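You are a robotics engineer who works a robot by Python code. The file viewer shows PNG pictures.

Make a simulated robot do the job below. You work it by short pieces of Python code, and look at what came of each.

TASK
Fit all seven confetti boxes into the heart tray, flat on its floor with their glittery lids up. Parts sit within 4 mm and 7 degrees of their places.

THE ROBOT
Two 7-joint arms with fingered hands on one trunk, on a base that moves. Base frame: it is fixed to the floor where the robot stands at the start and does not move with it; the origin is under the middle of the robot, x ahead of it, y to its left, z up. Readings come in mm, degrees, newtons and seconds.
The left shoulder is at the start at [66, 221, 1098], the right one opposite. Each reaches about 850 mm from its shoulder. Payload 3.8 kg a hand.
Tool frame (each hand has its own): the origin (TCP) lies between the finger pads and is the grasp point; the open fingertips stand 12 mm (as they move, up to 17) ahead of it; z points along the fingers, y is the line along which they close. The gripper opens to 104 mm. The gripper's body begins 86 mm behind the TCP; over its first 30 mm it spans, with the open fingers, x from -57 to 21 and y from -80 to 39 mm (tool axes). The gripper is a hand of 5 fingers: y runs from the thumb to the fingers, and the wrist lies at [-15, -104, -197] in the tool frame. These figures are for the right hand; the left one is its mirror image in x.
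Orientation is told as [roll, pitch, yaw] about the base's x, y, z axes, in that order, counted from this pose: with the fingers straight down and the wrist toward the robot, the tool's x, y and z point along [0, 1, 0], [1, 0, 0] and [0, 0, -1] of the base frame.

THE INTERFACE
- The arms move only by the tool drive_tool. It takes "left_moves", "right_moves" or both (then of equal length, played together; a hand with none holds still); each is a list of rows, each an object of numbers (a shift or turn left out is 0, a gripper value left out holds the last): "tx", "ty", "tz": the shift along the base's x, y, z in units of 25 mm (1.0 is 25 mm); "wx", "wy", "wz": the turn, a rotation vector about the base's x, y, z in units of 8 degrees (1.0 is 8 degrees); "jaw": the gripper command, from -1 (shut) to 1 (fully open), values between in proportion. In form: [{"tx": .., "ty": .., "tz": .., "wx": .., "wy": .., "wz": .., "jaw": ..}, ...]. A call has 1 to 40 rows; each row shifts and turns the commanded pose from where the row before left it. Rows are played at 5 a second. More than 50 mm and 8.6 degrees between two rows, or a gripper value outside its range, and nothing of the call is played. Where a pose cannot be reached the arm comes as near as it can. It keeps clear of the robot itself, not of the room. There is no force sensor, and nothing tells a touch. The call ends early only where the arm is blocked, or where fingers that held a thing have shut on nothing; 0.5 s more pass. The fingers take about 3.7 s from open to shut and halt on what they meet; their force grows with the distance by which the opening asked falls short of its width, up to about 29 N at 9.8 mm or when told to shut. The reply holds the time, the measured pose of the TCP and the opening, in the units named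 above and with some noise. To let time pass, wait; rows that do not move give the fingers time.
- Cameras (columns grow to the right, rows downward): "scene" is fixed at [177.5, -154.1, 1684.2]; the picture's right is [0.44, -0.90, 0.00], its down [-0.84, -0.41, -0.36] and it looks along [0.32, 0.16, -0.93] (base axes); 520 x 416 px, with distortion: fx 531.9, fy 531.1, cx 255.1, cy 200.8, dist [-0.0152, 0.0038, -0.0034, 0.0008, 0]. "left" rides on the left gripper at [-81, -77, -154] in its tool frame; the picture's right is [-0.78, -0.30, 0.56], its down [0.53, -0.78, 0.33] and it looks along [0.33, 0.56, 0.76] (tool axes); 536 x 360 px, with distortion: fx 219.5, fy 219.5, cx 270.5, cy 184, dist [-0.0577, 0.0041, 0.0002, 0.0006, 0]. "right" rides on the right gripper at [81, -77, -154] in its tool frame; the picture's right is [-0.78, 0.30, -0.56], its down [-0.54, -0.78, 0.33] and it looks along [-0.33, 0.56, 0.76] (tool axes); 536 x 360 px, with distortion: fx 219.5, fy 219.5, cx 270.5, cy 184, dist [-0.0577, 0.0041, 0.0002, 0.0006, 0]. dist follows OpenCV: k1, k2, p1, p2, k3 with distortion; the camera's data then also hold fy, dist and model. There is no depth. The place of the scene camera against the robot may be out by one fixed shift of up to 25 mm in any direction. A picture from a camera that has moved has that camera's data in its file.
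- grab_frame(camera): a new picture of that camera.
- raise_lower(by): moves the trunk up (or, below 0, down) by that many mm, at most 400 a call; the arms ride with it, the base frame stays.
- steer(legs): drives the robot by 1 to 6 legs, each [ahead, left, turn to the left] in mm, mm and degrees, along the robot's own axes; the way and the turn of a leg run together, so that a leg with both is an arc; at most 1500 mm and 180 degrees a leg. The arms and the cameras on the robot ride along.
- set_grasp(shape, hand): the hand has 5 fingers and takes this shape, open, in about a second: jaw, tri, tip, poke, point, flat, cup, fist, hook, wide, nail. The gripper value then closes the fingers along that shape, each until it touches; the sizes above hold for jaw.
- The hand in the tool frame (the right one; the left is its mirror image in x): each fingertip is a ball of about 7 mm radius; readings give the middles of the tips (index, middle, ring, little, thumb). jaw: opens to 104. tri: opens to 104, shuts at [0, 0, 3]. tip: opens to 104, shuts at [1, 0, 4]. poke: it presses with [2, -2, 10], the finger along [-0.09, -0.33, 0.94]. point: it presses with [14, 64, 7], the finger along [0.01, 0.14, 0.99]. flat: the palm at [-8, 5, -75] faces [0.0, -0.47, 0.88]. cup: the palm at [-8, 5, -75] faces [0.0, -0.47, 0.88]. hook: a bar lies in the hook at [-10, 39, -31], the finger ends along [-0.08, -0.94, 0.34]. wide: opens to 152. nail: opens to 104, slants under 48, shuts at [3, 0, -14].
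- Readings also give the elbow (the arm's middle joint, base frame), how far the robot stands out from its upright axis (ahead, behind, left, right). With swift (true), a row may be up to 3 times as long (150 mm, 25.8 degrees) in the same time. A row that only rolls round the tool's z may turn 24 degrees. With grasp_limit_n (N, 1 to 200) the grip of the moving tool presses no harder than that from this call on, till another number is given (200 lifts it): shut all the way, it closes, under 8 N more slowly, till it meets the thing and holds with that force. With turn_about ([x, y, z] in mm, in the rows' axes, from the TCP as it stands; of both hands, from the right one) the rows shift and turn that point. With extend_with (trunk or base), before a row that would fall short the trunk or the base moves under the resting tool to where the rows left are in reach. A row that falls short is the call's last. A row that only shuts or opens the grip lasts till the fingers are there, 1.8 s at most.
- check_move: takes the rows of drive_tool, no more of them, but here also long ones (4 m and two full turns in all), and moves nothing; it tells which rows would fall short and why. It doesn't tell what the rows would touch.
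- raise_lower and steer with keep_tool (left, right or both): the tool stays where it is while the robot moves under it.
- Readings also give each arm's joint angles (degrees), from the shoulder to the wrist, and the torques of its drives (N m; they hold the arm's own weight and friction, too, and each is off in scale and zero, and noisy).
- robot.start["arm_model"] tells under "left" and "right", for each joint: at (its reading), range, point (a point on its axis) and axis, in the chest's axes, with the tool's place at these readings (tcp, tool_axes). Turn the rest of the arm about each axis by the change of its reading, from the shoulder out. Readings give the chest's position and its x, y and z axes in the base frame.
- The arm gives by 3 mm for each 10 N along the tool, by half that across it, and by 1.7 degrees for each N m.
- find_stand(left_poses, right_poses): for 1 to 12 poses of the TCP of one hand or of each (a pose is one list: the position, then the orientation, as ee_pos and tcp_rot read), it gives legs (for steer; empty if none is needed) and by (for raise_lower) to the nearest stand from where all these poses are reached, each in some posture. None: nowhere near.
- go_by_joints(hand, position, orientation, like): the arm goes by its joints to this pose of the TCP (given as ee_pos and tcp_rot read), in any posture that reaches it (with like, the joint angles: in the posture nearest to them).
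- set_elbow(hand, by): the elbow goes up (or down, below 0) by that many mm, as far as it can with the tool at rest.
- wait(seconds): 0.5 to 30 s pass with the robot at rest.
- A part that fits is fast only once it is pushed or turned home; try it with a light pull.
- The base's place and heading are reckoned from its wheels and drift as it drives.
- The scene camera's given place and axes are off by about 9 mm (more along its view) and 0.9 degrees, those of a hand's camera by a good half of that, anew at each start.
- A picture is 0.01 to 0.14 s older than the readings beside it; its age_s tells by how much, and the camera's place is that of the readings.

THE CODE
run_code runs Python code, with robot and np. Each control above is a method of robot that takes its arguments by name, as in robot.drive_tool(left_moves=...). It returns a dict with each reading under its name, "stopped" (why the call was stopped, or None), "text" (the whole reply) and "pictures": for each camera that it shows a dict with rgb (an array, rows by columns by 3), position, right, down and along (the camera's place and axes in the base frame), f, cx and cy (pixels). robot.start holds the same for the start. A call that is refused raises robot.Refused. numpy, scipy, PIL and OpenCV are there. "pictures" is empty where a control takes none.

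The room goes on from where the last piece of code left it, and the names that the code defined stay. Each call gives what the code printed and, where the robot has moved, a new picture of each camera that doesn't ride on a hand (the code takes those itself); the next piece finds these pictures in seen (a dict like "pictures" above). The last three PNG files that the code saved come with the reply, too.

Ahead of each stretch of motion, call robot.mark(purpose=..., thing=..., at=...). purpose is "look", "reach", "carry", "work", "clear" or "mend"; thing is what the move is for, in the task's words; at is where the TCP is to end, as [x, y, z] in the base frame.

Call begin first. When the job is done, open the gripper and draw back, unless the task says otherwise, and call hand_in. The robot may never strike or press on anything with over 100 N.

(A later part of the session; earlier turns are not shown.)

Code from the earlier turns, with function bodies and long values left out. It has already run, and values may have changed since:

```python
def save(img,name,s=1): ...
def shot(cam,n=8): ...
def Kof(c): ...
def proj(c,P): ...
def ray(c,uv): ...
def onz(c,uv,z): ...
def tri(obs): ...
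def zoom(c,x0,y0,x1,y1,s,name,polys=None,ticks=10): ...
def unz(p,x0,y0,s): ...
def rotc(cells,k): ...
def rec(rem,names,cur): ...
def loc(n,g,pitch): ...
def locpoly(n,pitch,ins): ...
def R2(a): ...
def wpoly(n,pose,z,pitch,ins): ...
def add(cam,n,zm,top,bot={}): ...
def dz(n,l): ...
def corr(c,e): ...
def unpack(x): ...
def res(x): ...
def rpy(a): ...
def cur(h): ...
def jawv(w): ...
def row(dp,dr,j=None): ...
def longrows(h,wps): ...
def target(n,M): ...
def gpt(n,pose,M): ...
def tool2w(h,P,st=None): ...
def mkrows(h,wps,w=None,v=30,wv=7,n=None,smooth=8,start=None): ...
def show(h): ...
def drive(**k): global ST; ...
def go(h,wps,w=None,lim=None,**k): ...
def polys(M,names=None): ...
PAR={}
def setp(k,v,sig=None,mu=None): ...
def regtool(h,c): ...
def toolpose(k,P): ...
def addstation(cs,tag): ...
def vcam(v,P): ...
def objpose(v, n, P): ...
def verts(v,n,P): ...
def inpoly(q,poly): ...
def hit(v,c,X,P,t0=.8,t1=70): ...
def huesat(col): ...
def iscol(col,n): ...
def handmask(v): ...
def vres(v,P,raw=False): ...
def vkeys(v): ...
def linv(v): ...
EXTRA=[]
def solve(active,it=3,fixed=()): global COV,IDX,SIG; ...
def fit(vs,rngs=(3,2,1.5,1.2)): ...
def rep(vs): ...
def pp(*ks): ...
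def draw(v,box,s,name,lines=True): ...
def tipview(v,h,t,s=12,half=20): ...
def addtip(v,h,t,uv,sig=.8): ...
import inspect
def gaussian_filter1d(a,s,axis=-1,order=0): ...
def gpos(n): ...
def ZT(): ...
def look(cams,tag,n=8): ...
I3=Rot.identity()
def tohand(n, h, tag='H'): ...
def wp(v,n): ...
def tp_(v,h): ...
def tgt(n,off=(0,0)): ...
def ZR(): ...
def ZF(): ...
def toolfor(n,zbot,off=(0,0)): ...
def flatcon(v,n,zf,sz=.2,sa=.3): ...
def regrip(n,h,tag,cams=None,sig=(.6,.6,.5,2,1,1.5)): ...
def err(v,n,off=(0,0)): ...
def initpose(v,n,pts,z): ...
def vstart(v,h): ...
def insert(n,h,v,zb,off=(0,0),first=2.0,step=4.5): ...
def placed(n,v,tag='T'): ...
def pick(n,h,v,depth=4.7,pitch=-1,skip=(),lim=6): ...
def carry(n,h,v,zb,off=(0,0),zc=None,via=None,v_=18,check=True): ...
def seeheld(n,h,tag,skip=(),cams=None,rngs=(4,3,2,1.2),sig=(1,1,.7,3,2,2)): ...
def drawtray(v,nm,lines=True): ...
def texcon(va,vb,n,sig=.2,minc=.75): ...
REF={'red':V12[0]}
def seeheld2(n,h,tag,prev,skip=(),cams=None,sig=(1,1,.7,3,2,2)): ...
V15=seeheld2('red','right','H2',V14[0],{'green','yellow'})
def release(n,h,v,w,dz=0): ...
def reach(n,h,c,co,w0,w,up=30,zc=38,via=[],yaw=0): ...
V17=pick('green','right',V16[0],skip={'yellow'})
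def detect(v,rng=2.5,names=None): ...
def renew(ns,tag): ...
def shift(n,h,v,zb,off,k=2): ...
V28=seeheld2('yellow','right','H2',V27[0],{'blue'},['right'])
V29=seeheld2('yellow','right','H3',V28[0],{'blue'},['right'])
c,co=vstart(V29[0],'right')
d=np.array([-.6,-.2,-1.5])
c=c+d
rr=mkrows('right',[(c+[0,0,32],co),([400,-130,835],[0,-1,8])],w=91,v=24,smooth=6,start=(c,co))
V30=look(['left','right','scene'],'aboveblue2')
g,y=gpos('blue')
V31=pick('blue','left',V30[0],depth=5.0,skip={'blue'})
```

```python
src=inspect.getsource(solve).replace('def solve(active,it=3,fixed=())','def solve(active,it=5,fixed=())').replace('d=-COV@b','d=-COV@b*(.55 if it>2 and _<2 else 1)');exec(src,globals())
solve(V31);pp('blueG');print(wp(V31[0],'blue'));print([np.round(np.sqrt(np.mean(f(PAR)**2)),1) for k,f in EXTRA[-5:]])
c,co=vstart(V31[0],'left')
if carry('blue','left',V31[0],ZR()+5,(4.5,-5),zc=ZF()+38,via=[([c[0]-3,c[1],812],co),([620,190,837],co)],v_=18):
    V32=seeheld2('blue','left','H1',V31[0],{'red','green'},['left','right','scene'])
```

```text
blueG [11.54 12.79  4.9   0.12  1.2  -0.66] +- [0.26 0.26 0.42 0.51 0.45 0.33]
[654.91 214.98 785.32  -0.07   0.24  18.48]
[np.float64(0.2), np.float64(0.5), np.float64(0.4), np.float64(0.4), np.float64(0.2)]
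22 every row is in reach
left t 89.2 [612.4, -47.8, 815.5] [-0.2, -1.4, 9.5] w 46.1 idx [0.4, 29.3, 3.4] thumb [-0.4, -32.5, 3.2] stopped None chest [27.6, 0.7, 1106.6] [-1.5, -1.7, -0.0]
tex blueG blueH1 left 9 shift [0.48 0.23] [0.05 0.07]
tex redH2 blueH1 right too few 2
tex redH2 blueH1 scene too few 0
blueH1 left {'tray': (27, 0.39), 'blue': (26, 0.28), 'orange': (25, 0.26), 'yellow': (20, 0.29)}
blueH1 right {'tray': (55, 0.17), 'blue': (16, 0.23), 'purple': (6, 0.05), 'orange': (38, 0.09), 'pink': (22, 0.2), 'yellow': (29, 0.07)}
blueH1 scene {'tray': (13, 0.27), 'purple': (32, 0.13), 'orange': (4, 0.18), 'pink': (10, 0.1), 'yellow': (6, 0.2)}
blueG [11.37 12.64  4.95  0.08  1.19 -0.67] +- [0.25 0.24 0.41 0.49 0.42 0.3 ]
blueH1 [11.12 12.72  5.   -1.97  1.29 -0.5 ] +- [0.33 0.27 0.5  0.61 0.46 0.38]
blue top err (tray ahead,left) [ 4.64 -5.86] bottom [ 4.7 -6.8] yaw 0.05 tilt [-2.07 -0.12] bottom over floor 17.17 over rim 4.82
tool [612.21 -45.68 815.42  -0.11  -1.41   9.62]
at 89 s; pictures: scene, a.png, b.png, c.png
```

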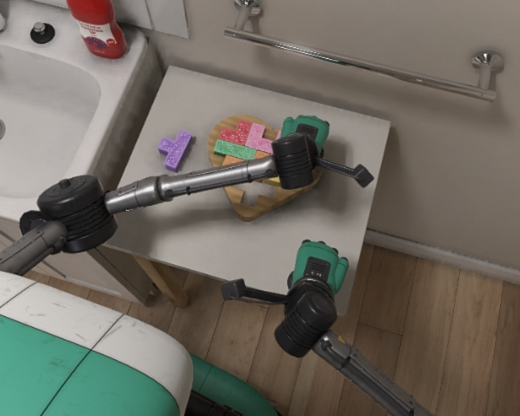

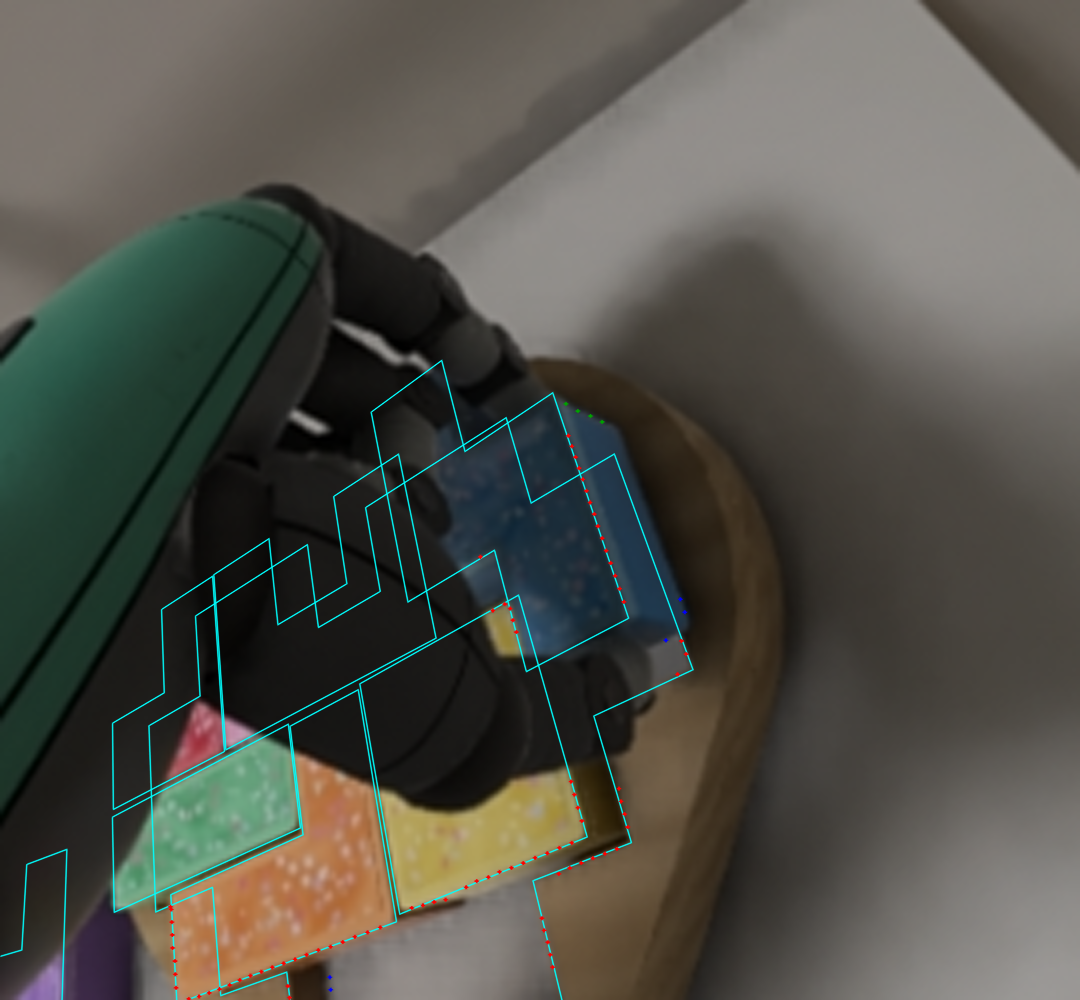

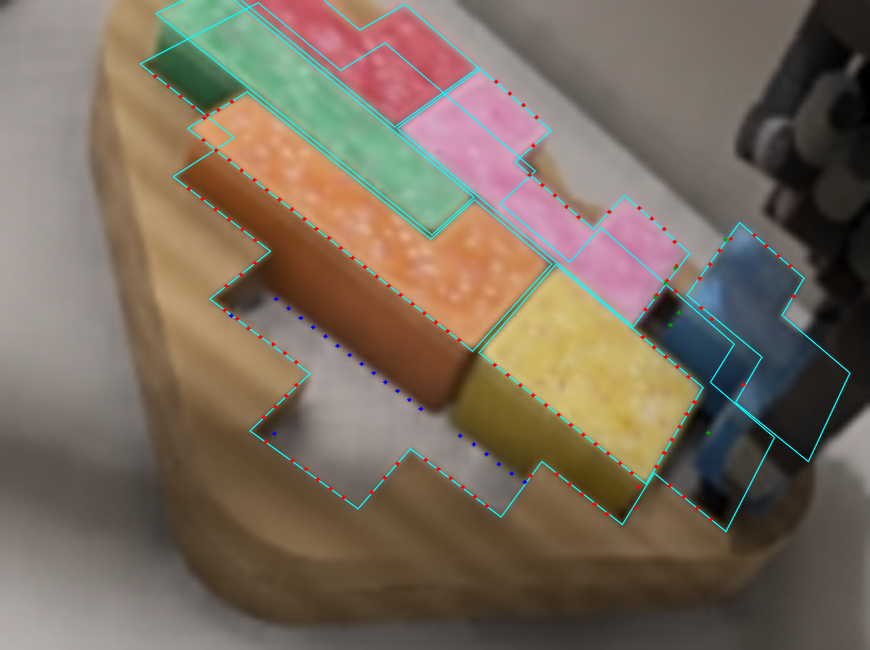

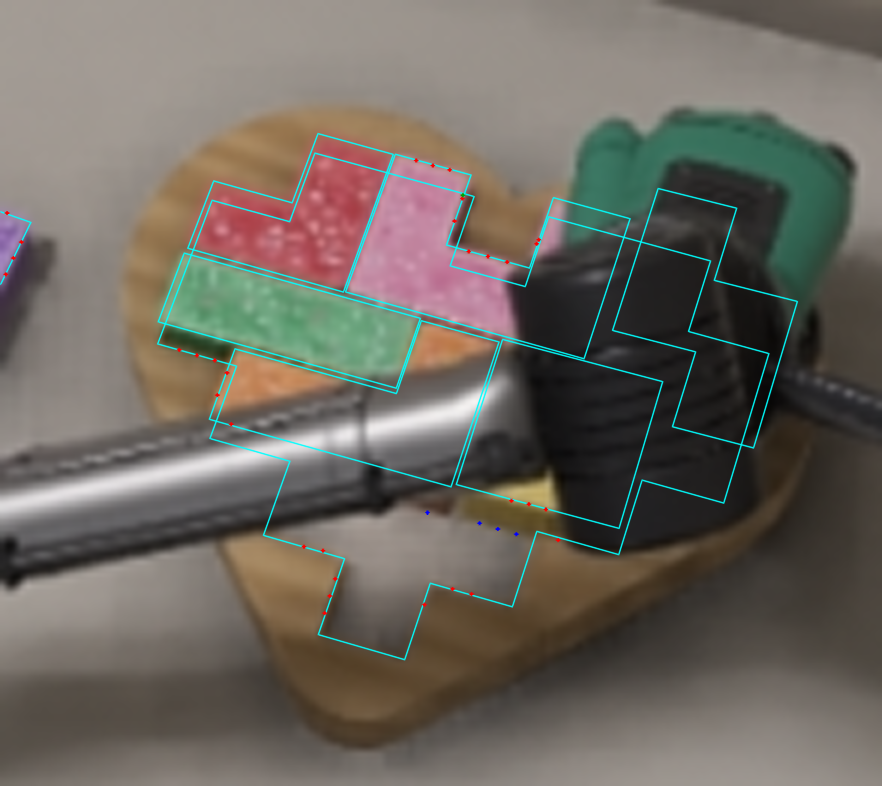

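```python
for n in ('yellow','orange','green'): texcon(V29[0],V32[0],n,.3)
solve(V32);err(V32[0],'blue');print(tp_(V32[0],'left'))
shift('blue','left',V32[0],ZR()+2.6,(-.1,0))
renew(('yellow',),'T7')
V33=seeheld2('blue','left','H2',V32[0],{'red'},['left','right'],sig=(.5,.5,.4,1.5,1,1))
for n in ('yellow','orange','green'): texcon(V32[0],V33[0],n,.3)
solve(V33);err(V33[0],'blue');err(V33[0],'yellow');err(V33[0],'pink')
```

```text
tex yellowH3 blueH1 left 3 shift [0.21 0.56] [0.05 0.03]
tex yellowH3 blueH1 left 29 shift [ 0.71 -0.04] [0.09 0.05]
tex yellowH3 blueH1 left 11 shift [0.55 0.05] [0.1  0.05]
blue top err (tray ahead,left) [ 4.59 -5.84] bottom [ 4.63 -6.81] yaw 0.02 tilt [-2.14 -0.08] bottom over floor 17.18 over rim 4.83
[612.17 -45.65 815.4   -0.14  -1.38   9.6 ]
delta [-5.59  5.23 -2.67] [ 2.14  0.07 -0.07]
left t 90.0 [606.5, -40.6, 812.4] [2.1, -1.1, 9.6] w 46.1 idx [0.4, 29.3, 3.4] thumb [-0.4, -32.5, 3.2] stopped None chest [26.2, -0.3, 1106.8] [-1.5, -1.7, -0.0]
tex blueH1 blueH2 left 13 shift [0.18 0.01] [0.11 0.09]
tex redH2 blueH2 right 3 shift [ 0.96 -0.21] [0.43 0.2 ]
blueH2 left {'tray': (31, 0.36), 'blue': (27, 0.11), 'orange': (24, 0.33), 'yellow': (20, 0.14), 'green': (4, 0.3)}
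blueH2 right {'tray': (52, 0.14), 'blue': (15, 0.27), 'purple': (7, 0.12), 'orange': (39, 0.09), 'pink': (16, 0.22), 'yellow': (20, 0.07), 'green': (5, 0.05)}
blueH1 [11.28 12.85  4.83 -1.68  1.15 -0.69] +- [0.29 0.24 0.46 0.52 0.39 0.32]
blueH2 [11.28 12.86  4.69 -1.77  1.21 -0.61] +- [0.31 0.26 0.49 0.56 0.41 0.34]
blue top err (tray ahead,left) [-0.06  0.11] bottom [-0.03  0.22] yaw -0.09 tilt [ 0.24 -0.05] bottom over floor 15.33 over rim 2.99
tool [606.46 -40.51 813.44   2.    -1.28   9.54]
tex blueH1 blueH2 left too few 0
tex blueH1 blueH2 left 24 shift [0.22 0.03] [0.05 0.07]
tex blueH1 blueH2 left 7 shift [-0.16 -0.04] [0.14 0.05]
blue top err (tray ahead,left) [-0.07  0.13] bottom [-0.06  0.2 ] yaw -0.08 tilt [ 0.16 -0.02] bottom over floor 15.41 over rim 3.06
yellow top err (tray ahead,left) [0.73 0.67] bottom [0.73 0.67] yaw 0.43 tilt [0. 0.] bottom over floor 0.00 over rim -12.35
pink top err (tray ahead,left) [0.89 0.16] bottom [0.89 0.16] yaw -0.18 tilt [0. 0.] bottom over floor 0.00 over rim -12.35
at 90 s; pictures: scene, a.png, b.png
```

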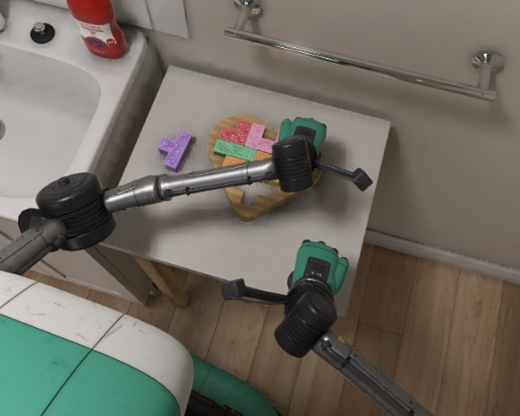

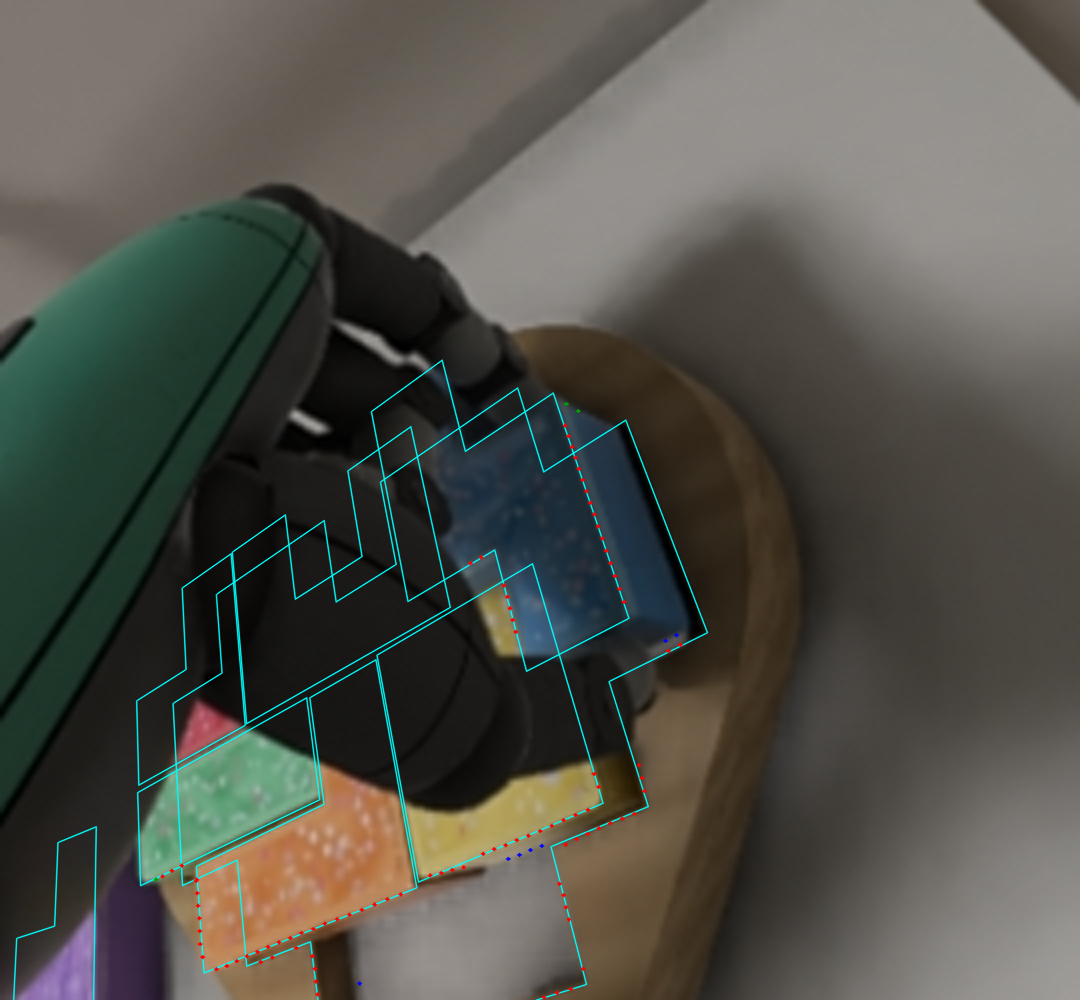

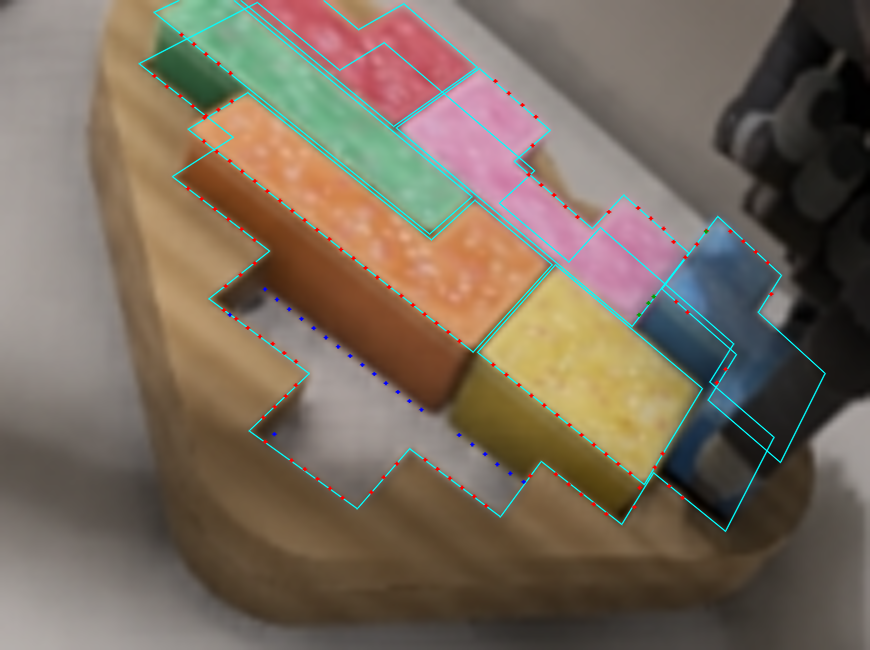

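```python
drive(left_moves=[row([0,0,-d],I3) for d in (2.5,4,4,2.5)])
V34=seeheld2('blue','left','H3',V33[0],{'red'},['left','right'],sig=(1,1,1,3,2,1.5))
```

```text
left t 91.0 [605.7, -41.4, 802.8] [1.8, -1.0, 9.6] w 46.1 idx [0.4, 29.3, 3.4] thumb [-0.4, -32.5, 3.2] stopped None chest [26.0, -0.3, 1106.9] [-1.5, -1.7, -0.0]
tex blueH2 blueH3 left 13 shift [ 0.53 -0.35] [0.12 0.1 ]
tex redH2 blueH3 right too few 2
blueH3 left {'tray': (26, 0.43), 'orange': (34, 0.25), 'yellow': (18, 0.13)}
blueH3 right {'tray': (50, 0.18), 'blue': (8, 0.29), 'purple': (6, 0.15), 'orange': (38, 0.14), 'pink': (15, 0.18), 'yellow': (21, 0.11), 'green': (5, 0.05)}
blueH2 [11.37 12.98  4.49 -1.78  1.37 -0.55] +- [0.3  0.24 0.48 0.54 0.38 0.33]
blueH3 [11.78 13.55  3.73 -1.06  1.29 -0.8 ] +- [0.42 0.37 0.67 0.97 0.68 0.42]
blue top err (tray ahead,left) [0.67 0.01] bottom [0.59 0.4 ] yaw -0.12 tilt [0.86 0.17] bottom over floor 3.98 over rim -8.36
tool [606.82 -41.37 803.03   1.9   -1.15   9.68]
at 91 s; pictures: scene, a.png, b.png
```

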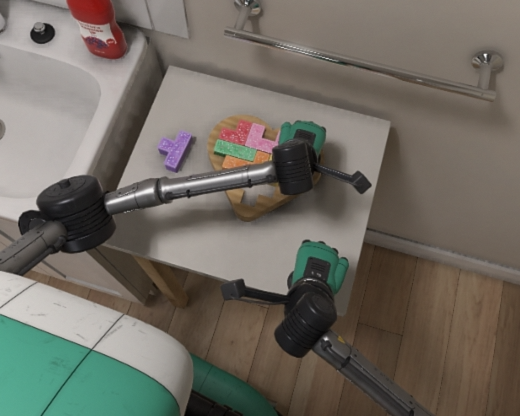

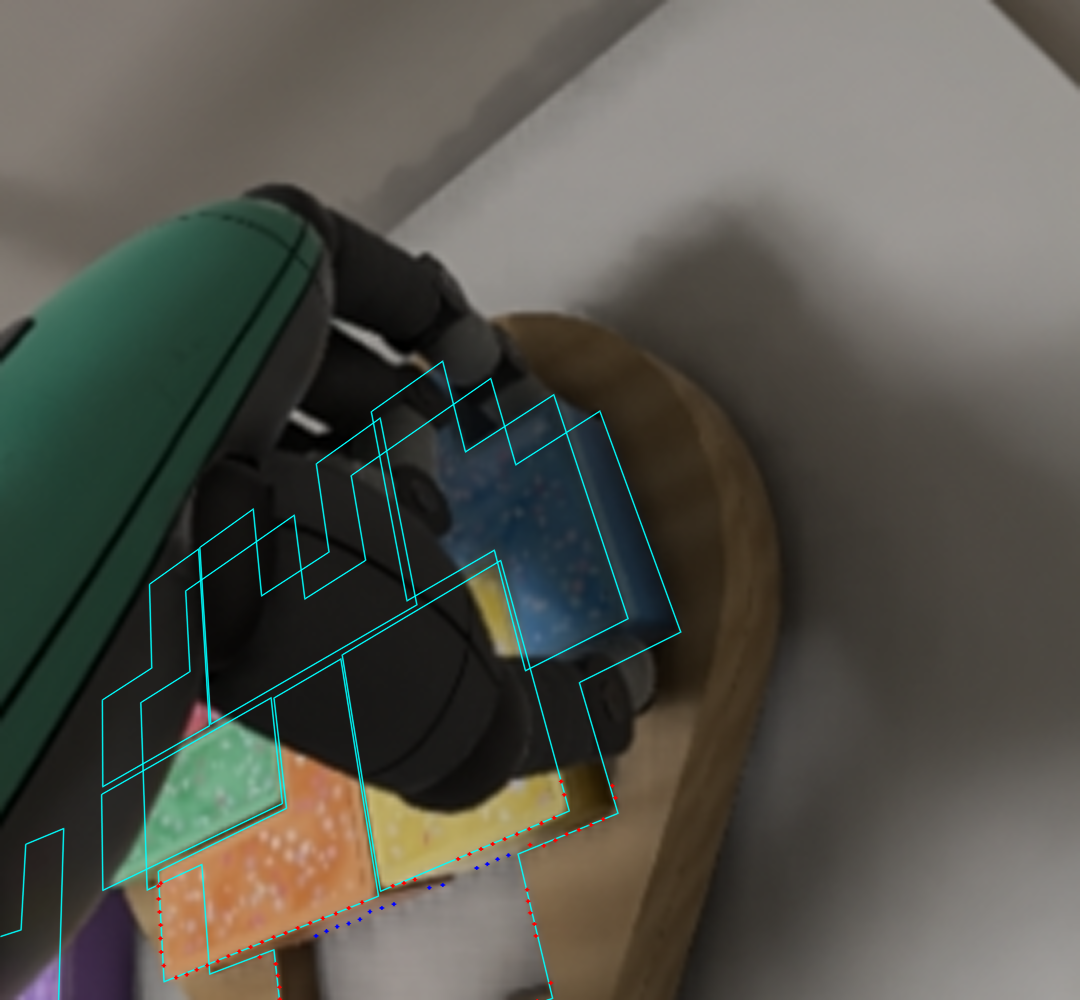

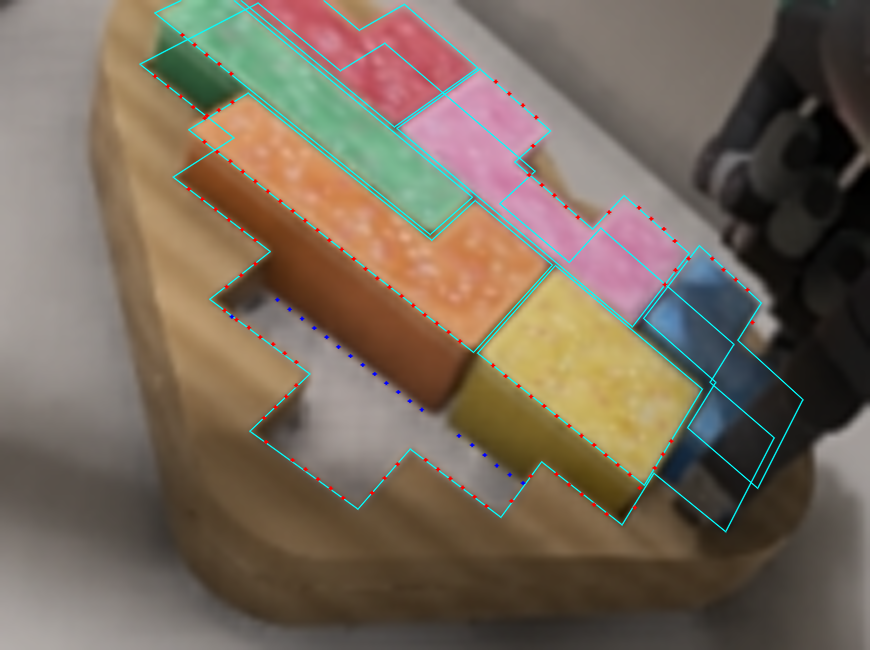

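```python
c,co=vstart(V34[0],'left');d=np.array([-.5,0,-1.2])
robot.mark(purpose='clear',thing='blue confetti box',at=[520,310,1100])
drive(left_moves=[row(d,I3),dict(jaw=jawv(61))]);placed('blue',V34[0]);c=c+d
V35=look(['left','right'],'bluereleased')
fit(V35);rep(V35);err(V35[0],'blue');print(tp_(V35[0],'left'));drawtray(V35[1],'b.png')
lr=mkrows('left',[(c+[0,0,36],co),([560,170,930],[0,0,3]),([520,310,1100],[0,0,-5])],v=28,smooth=8,start=(c,co))
print(len(lr),robot.check_move(left_moves=lr)['text'])
```

```text
left t 92.7 [606.4, -42.0, 803.0] [1.7, -0.9, 9.6] w 65.7 idx [0.4, 38.0, 3.9] thumb [0.3, -40.1, 3.2] stopped None chest [26.0, -0.1, 1106.8] [-1.5, -1.7, -0.0]
bluereleased left {'tray': (23, 0.24), 'blue': (5, 0.15), 'orange': (35, 0.26), 'yellow': (17, 0.12)}
bluereleased right {'tray': (50, 0.17), 'blue': (3, 0.24), 'purple': (6, 0.11), 'orange': (38, 0.09), 'pink': (15, 0.16), 'yellow': (21, 0.08), 'red': (3, 0.24), 'green': (5, 0.03)}
blue top err (tray ahead,left) [0.91 0.78] bottom [0.91 0.78] yaw 1.18 tilt [0. 0.] bottom over floor 0.00 over rim -12.34
[606.85 -40.21 802.74   1.86  -1.09   9.78]
20 every row is in reach
left fingertips at the last pose, as now bent (base frame): [[557.0, 307.0, 1094.0], [516.0, 319.0, 1146.0], [514.0, 335.0, 1156.0], [513.0, 346.0, 1161.0], [479.0, 313.0, 1095.0]]
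at 93 s; pictures: scene, b.png
```

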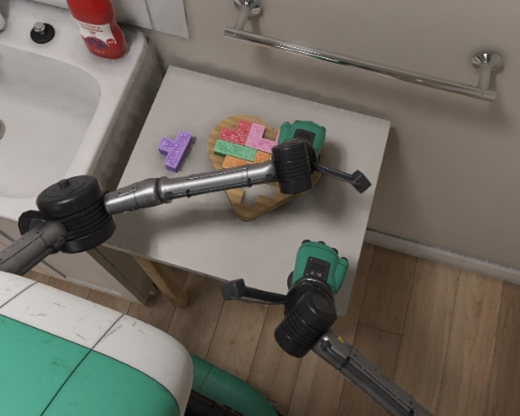

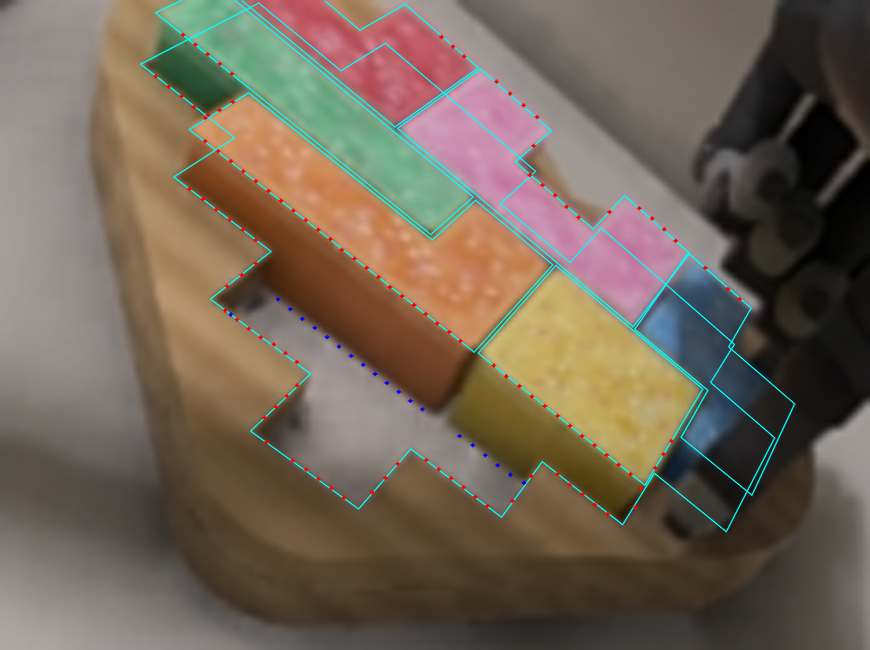

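```python
c2,co2=vstart(V35[0],'right')
rr=reach('purple','right',c2,co2,91,91,up=0,zc=44)
robot.mark(purpose='clear',thing='blue confetti box',at=[520,310,1100])
drive(left_moves=lr)
g,y=gpos('purple');robot.mark(purpose='reach',thing='purple confetti box',at=[*g.tolist(),ZT()-5])
renew(('pink','red','green','orange','yellow','blue'),'T8')
V36=look(['right','left','scene'],'six')
fit(V36);rep(V36)
for n in ('pink','red','green','orange','yellow','blue'): err(V36[0],n)
drawtray(V36[2],'c.png',False)
t=robot.check_move(right_moves=rr)['text'];print(len(rr),t)
if t.startswith('every row'):
    drive(right_moves=rr)
    V37=look(['right'],'abovepurple');fit(V37,(4,3,2,1.2));rep(V37);print(tp_(V37[0],'right'),gpos('purple'),ZT())
    draw(V37[0],(150,100,400,340),4,'a.png')
```

```text
left t 97.2 [518.1, 310.8, 1098.0] [-0.1, 0.0, -5.2] w 65.1 idx [0.4, 38.0, 3.9] thumb [0.7, -38.8, 2.8] stopped None chest [26.3, -0.1, 1106.6] [-1.5, -1.7, -0.0]
six right {'tray': (56, 0.16), 'blue': (18, 0.07), 'purple': (6, 0.11), 'orange': (38, 0.12), 'pink': (15, 0.14), 'yellow': (21, 0.06), 'red': (3, 0.17), 'green': (6, 0.1)}
six left {'tray': (63, 0.14), 'blue': (21, 0.06), 'purple': (34, 0.17), 'orange': (18, 0.09), 'pink': (15, 0.07), 'yellow': (13, 0.22), 'red': (12, 0.06), 'green': (6, 0.14)}
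six scene {'tray': (38, 0.24), 'blue': (20, 0.11), 'purple': (33, 0.14), 'orange': (22, 0.12), 'pink': (14, 0.11), 'yellow': (15, 0.07), 'red': (10, 0.19), 'green': (5, 0.1)}
pink top err (tray ahead,left) [0.85 0.26] bottom [0.85 0.26] yaw -0.32 tilt [0. 0.] bottom over floor 0.00 over rim -12.34
red top err (tray ahead,left) [ 0.69 -0.13] bottom [ 0.69 -0.13] yaw -0.06 tilt [0. 0.] bottom over floor 0.00 over rim -12.34
green top err (tray ahead,left) [0.14 0.51] bottom [0.14 0.51] yaw -0.12 tilt [0. 0.] bottom over floor 0.00 over rim -12.34
orange top err (tray ahead,left) [-0.61  0.65] bottom [-0.61  0.65] yaw 0.12 tilt [0. 0.] bottom over floor 0.00 over rim -12.34
yellow top err (tray ahead,left) [0.35 0.67] bottom [0.35 0.67] yaw 0.30 tilt [0. 0.] bottom over floor 0.00 over rim -12.34
blue top err (tray ahead,left) [ 0.8  -0.15] bottom [ 0.8  -0.15] yaw 0.25 tilt [0. 0.] bottom over floor 0.00 over rim -12.34
18 every row is in reach
right fingertips at the last pose, as now bent (base frame): [[587.0, 197.0, 801.0], [531.0, 184.0, 851.0], [528.0, 167.0, 860.0], [528.0, 155.0, 866.0], [481.0, 188.0, 800.0]]
right t 101.2 [535.0, 192.6, 803.4] [0.3, -0.8, 4.8] w 93.5 idx [0.0, 52.1, 4.4] thumb [-0.1, -53.6, 3.3] stopped None chest [26.9, 0.8, 1107.8] [-1.5, -1.7, -0.0]
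abovepurple right {'tray': (34, 0.12), 'purple': (66, 0.16), 'orange': (12, 0.23)}
[534.26 192.9  803.57   0.18  -0.68   4.75] (array([533.8 , 192.35]), np.float64(5.098421848108615)) 785.3355328033667
at 101 s; pictures: scene, c.png, a.png
```

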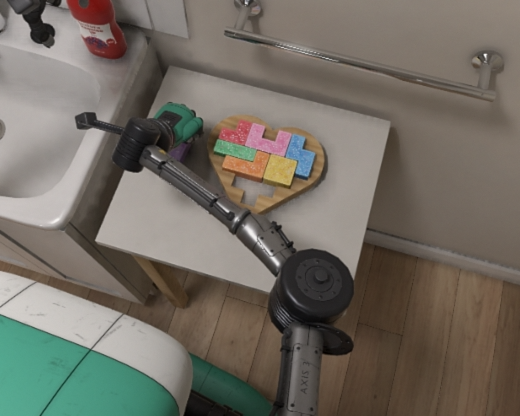

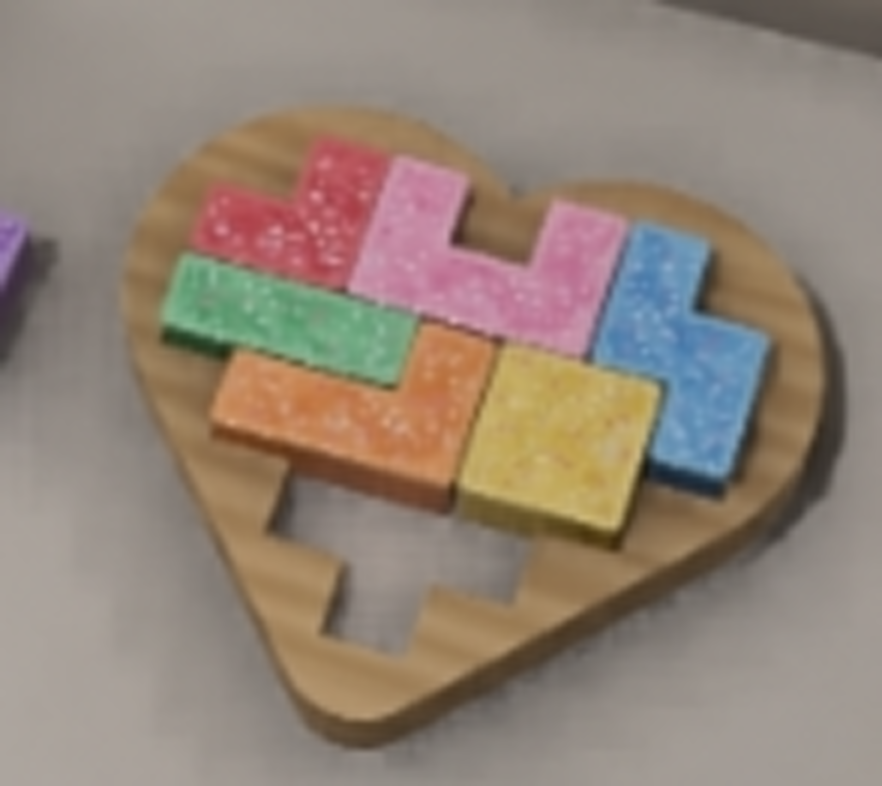

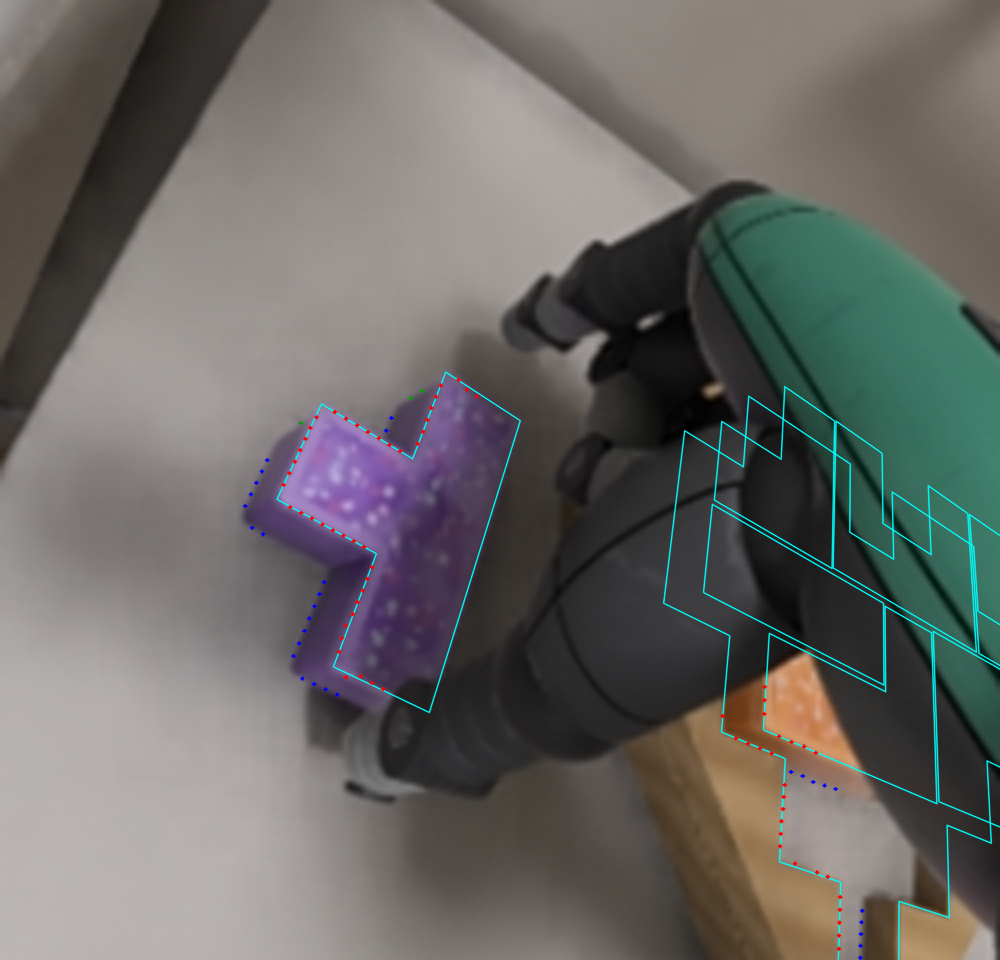

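```python
REF['purple']=V15[0]
texcon(V15[0],V37[0],'purple');solve(V37)
V38=pick('purple','right',V37[0],depth=4.5,skip={'red','green','blue','pink','yellow'})
texcon(V37[0],V38[0],'purple');flatcon(V38[0],'purple',ZT,.3,.6);solve(V38);pp('purpleG');print(wp(V38[0],'purple'))
```

```text
tex redH2 abovepurple right 32 shift [ 0.21 -0.44] [0.08 0.09]
right t 103.7 [534.4, 192.2, 780.6] [0.2, -1.1, 5.1] w 87.4 idx [0.1, 46.9, 5.6] thumb [0.3, -44.4, 3.9] stopped None chest [26.9, 0.8, 1107.8] [-1.5, -1.7, -0.0]
purpleG right {'tray': (7, 0.3), 'purple': (51, 0.13)}
purpleG [ 1.47  4.43  5.17  0.14  1.16 -0.7 ] +- [0.42 0.27 0.71 0.44 0.56 0.45]
piece [534.54 196.59 785.61   0.23   0.12   4.39] was [533.46 196.24   5.1 ] tool [533.55 192.06 780.41   0.07  -1.05   5.09] 785.3525483726349
tex abovepurple purpleG right 24 shift [ 0.27 -0.27] [0.1  0.09]
purpleG [ 1.71  4.25  5.17  0.02  1.08 -0.31] +- [0.18 0.18 0.37 0.29 0.31 0.19]
[534.81 196.38 785.48   0.09   0.03   4.79]
at 104 s; pictures: scene, a.png
```

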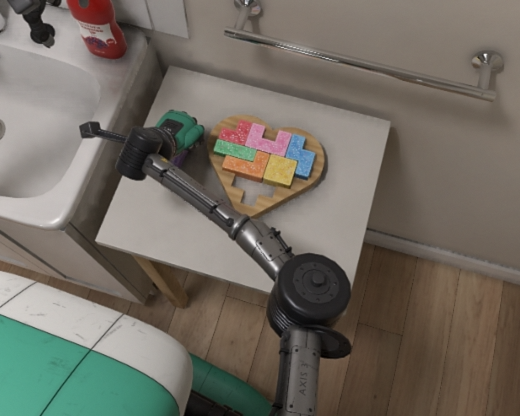

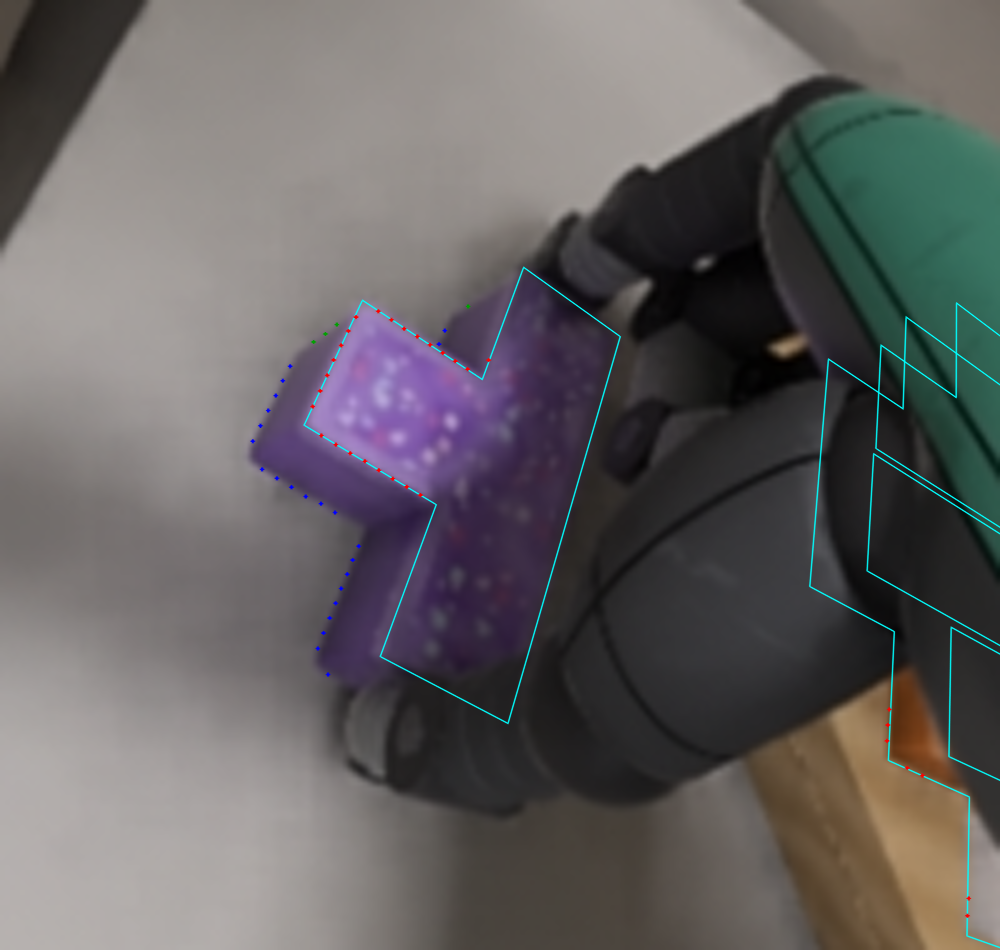

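```python
ST=robot.wait(seconds=.5);show('right')
f=ST['right_fingertips']
if f[0][1]-f[4][1]<90.3:
    V39=regrip('purple','right','G2',sig=(3,1,.5,1,1,1));V39[0]['skip']={'red','green','blue','pink','yellow'};fit(V39,(4,3,2,1.2));texcon(V38[0],V39[0],'purple');flatcon(V39[0],'purple',ZT,.3,.6);solve(V39);pp('purpleG2')
    if carry('purple','right',V39[0],ZR()+4.5,(-5,0),v_=16):
        V40=seeheld2('purple','right','H1',V39[0],{'red','pink'},['right','left','scene'])
```

```text
right t 104.2 [534.5, 192.2, 780.6] [0.2, -1.1, 5.1] w 87.5 idx [0.1, 46.9, 5.6] thumb [0.3, -44.4, 3.9] stopped None chest [26.9, 0.8, 1107.7] [-1.5, -1.7, -0.0]
at 104 s; pictures: scene
```

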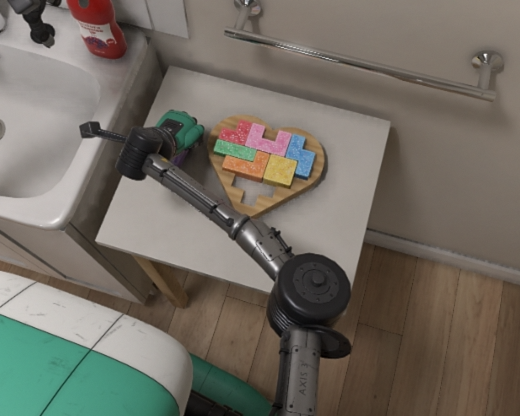

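```python
print(ST['text'])
Rn=shot('right',10);Ln=shot('left',10)
def crop(c,b,g=.6): return np.clip(255*(c['rgb'][b[1]:b[3],b[0]:b[2]]/255)**g,0,255).astype(np.uint8)
save(np.hstack([crop(c,(215,140,345,300)) for c in (V17[0]['c'],Rn)]),'a.png',6)
u=proj(corr(Ln,PAR['e_left']),[534,192,785])[0].astype(int);save(crop(Ln,(u[0]-70,u[1]-70,u[0]+70,u[1]+70)),'b.png',7)
```

```text
time_s: 104.2
left_ee_pos: [519.7, 308.8, 1097.7]
left_tcp_rot: [-0.1, 0.1, -5.2]
left_gripper_width: 65.1
left_shape: tip
left_fingertips: [[0.4, 38.0, 3.9], [9.3, -3.2, -47.3], [24.9, -7.4, -55.7], [36.7, -9.1, -62.3], [0.7, -38.8, 2.8]]
left_joint angles: [78.0, 58.8, -25.2, 107.3, 68.9, -103.5, 25.4]
left_joint torques: [16.33, 4.91, 7.81, 0.15, -0.32, 0.82, -0.11]
left_elbow: [223.6, 462.2, 1059.1]
right_ee_pos: [534.5, 192.2, 780.6]
right_tcp_rot: [0.2, -1.1, 5.1]
right_gripper_width: 87.5
right_shape: tip
right_fingertips: [[0.1, 46.9, 5.6], [-7.6, -3.4, -57.0], [-25.4, -5.4, -64.4], [-35.6, -6.4, -69.2], [0.3, -44.4, 3.9]]
right_joint angles: [81.5, -8.7, -88.8, 69.3, 33.0, -77.3, 78.4]
right_joint torques: [13.33, -3.13, 6.43, 2.38, -0.62, 0.16, 0.04]
right_elbow: [334.2, -146.3, 1004.1]
trunk travel left (down, up): [-182.0, 275.0]
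robot x, y, heading: [-1.5, -1.7, -0.0]
stands out: [589.0, 316.0, 543.0, 290.0]
chest position: [26.9, 0.8, 1107.7]
chest axes: [[0.9806, 0.0, -0.1962], [0.0, 1.0, -0.0001], [0.1962, 0.0001, 0.9806]]
at 104 s; pictures: a.png, b.png
```

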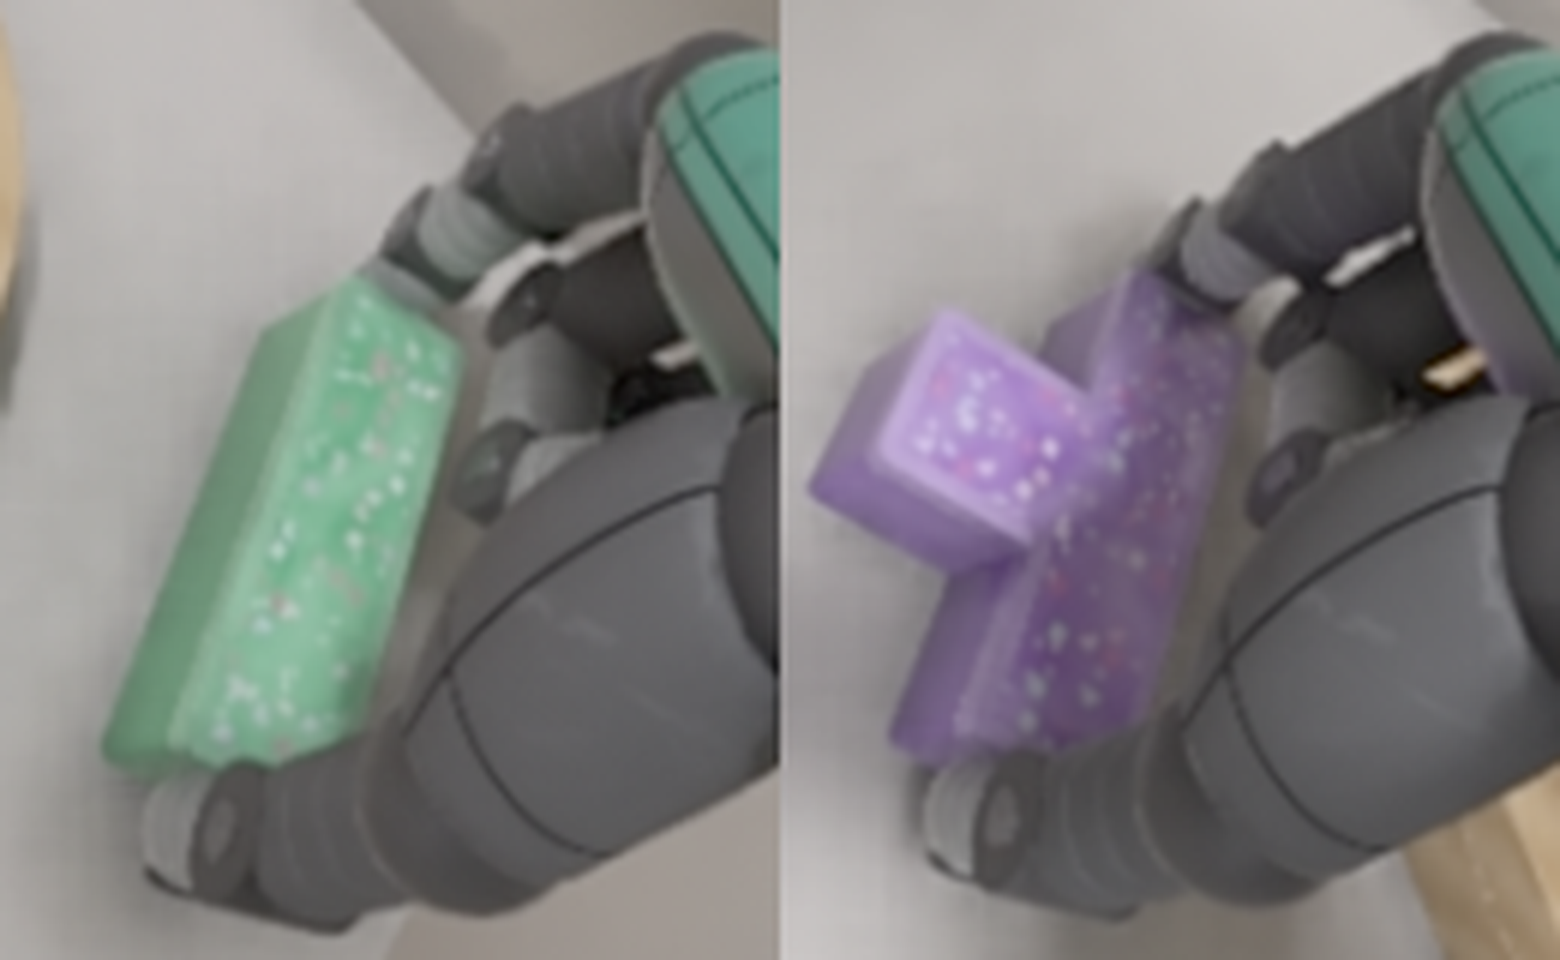

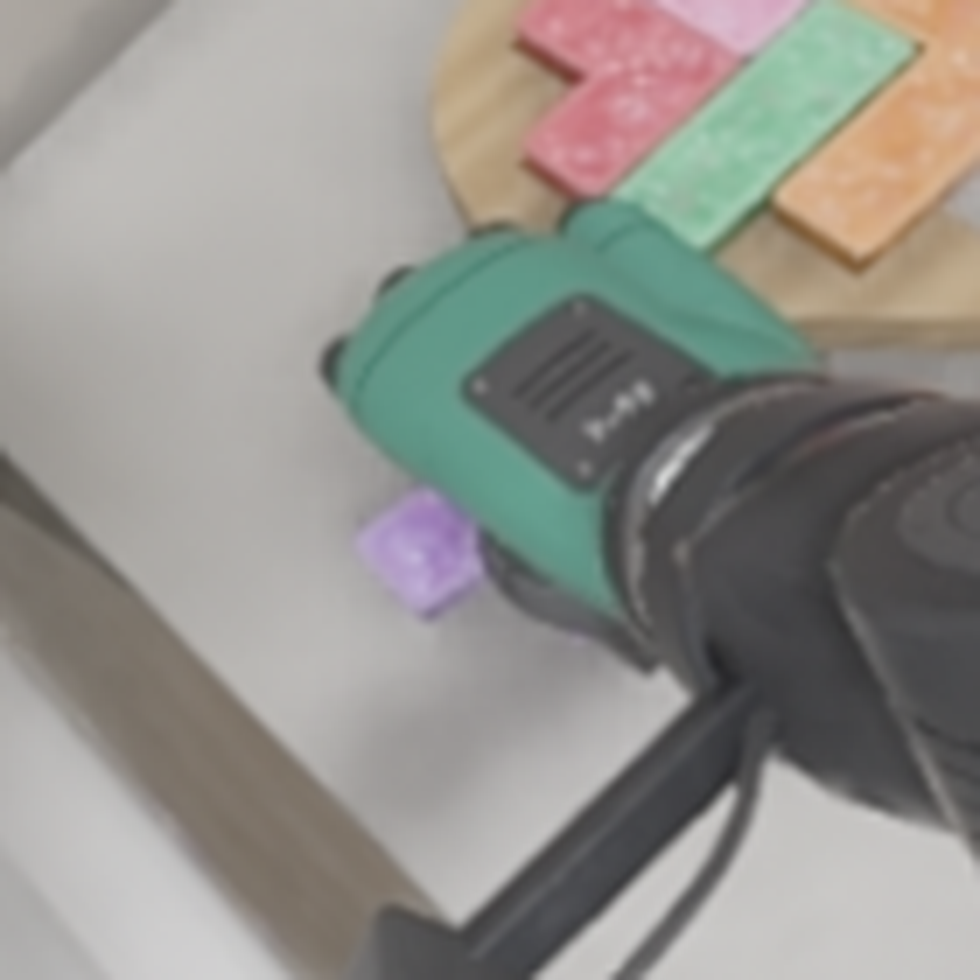

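```python
robot.mark(purpose='carry',thing='purple confetti box',at=toolfor('purple',ZF()+2)[0].tolist())
drive(right_moves=[row([0,0,2.5],I3),row([0,0,4],I3)])
V39=regrip('purple','right','G2',sig=(2,2,2,5,5,3));V39[0]['skip']={'red','green','blue','pink','yellow'};fit(V39,(4,3,2,1.2));texcon(V38[0],V39[0],'purple');solve(V39);pp('purpleG','purpleG2');print(wp(V39[0],'purple'))
save(np.hstack([crop(c,(215,140,345,300)) for c in (Rn,V39[0]['c'])]),'a.png',6)
```

```text
right t 105.0 [535.0, 190.3, 787.9] [0.2, -1.1, 5.1] w 87.7 idx [0.1, 46.9, 5.6] thumb [0.3, -44.4, 3.9] stopped None chest [26.9, 0.7, 1107.7] [-1.5, -1.7, -0.0]
tex purpleG purpleG2 right 26 shift [ 0.06 -0.15] [0.07 0.03]
purpleG [ 1.68  4.32  5.26  0.04  1.04 -0.25] +- [0.18 0.17 0.36 0.27 0.29 0.18]
purpleG2 [ 1.2   4.38  4.86 -1.18  1.42 -0.53] +- [0.23 0.22 0.46 0.4  0.41 0.24]
[534.2  195.63 791.8   -1.19   0.41   4.64]
at 105 s; pictures: scene, a.png
```

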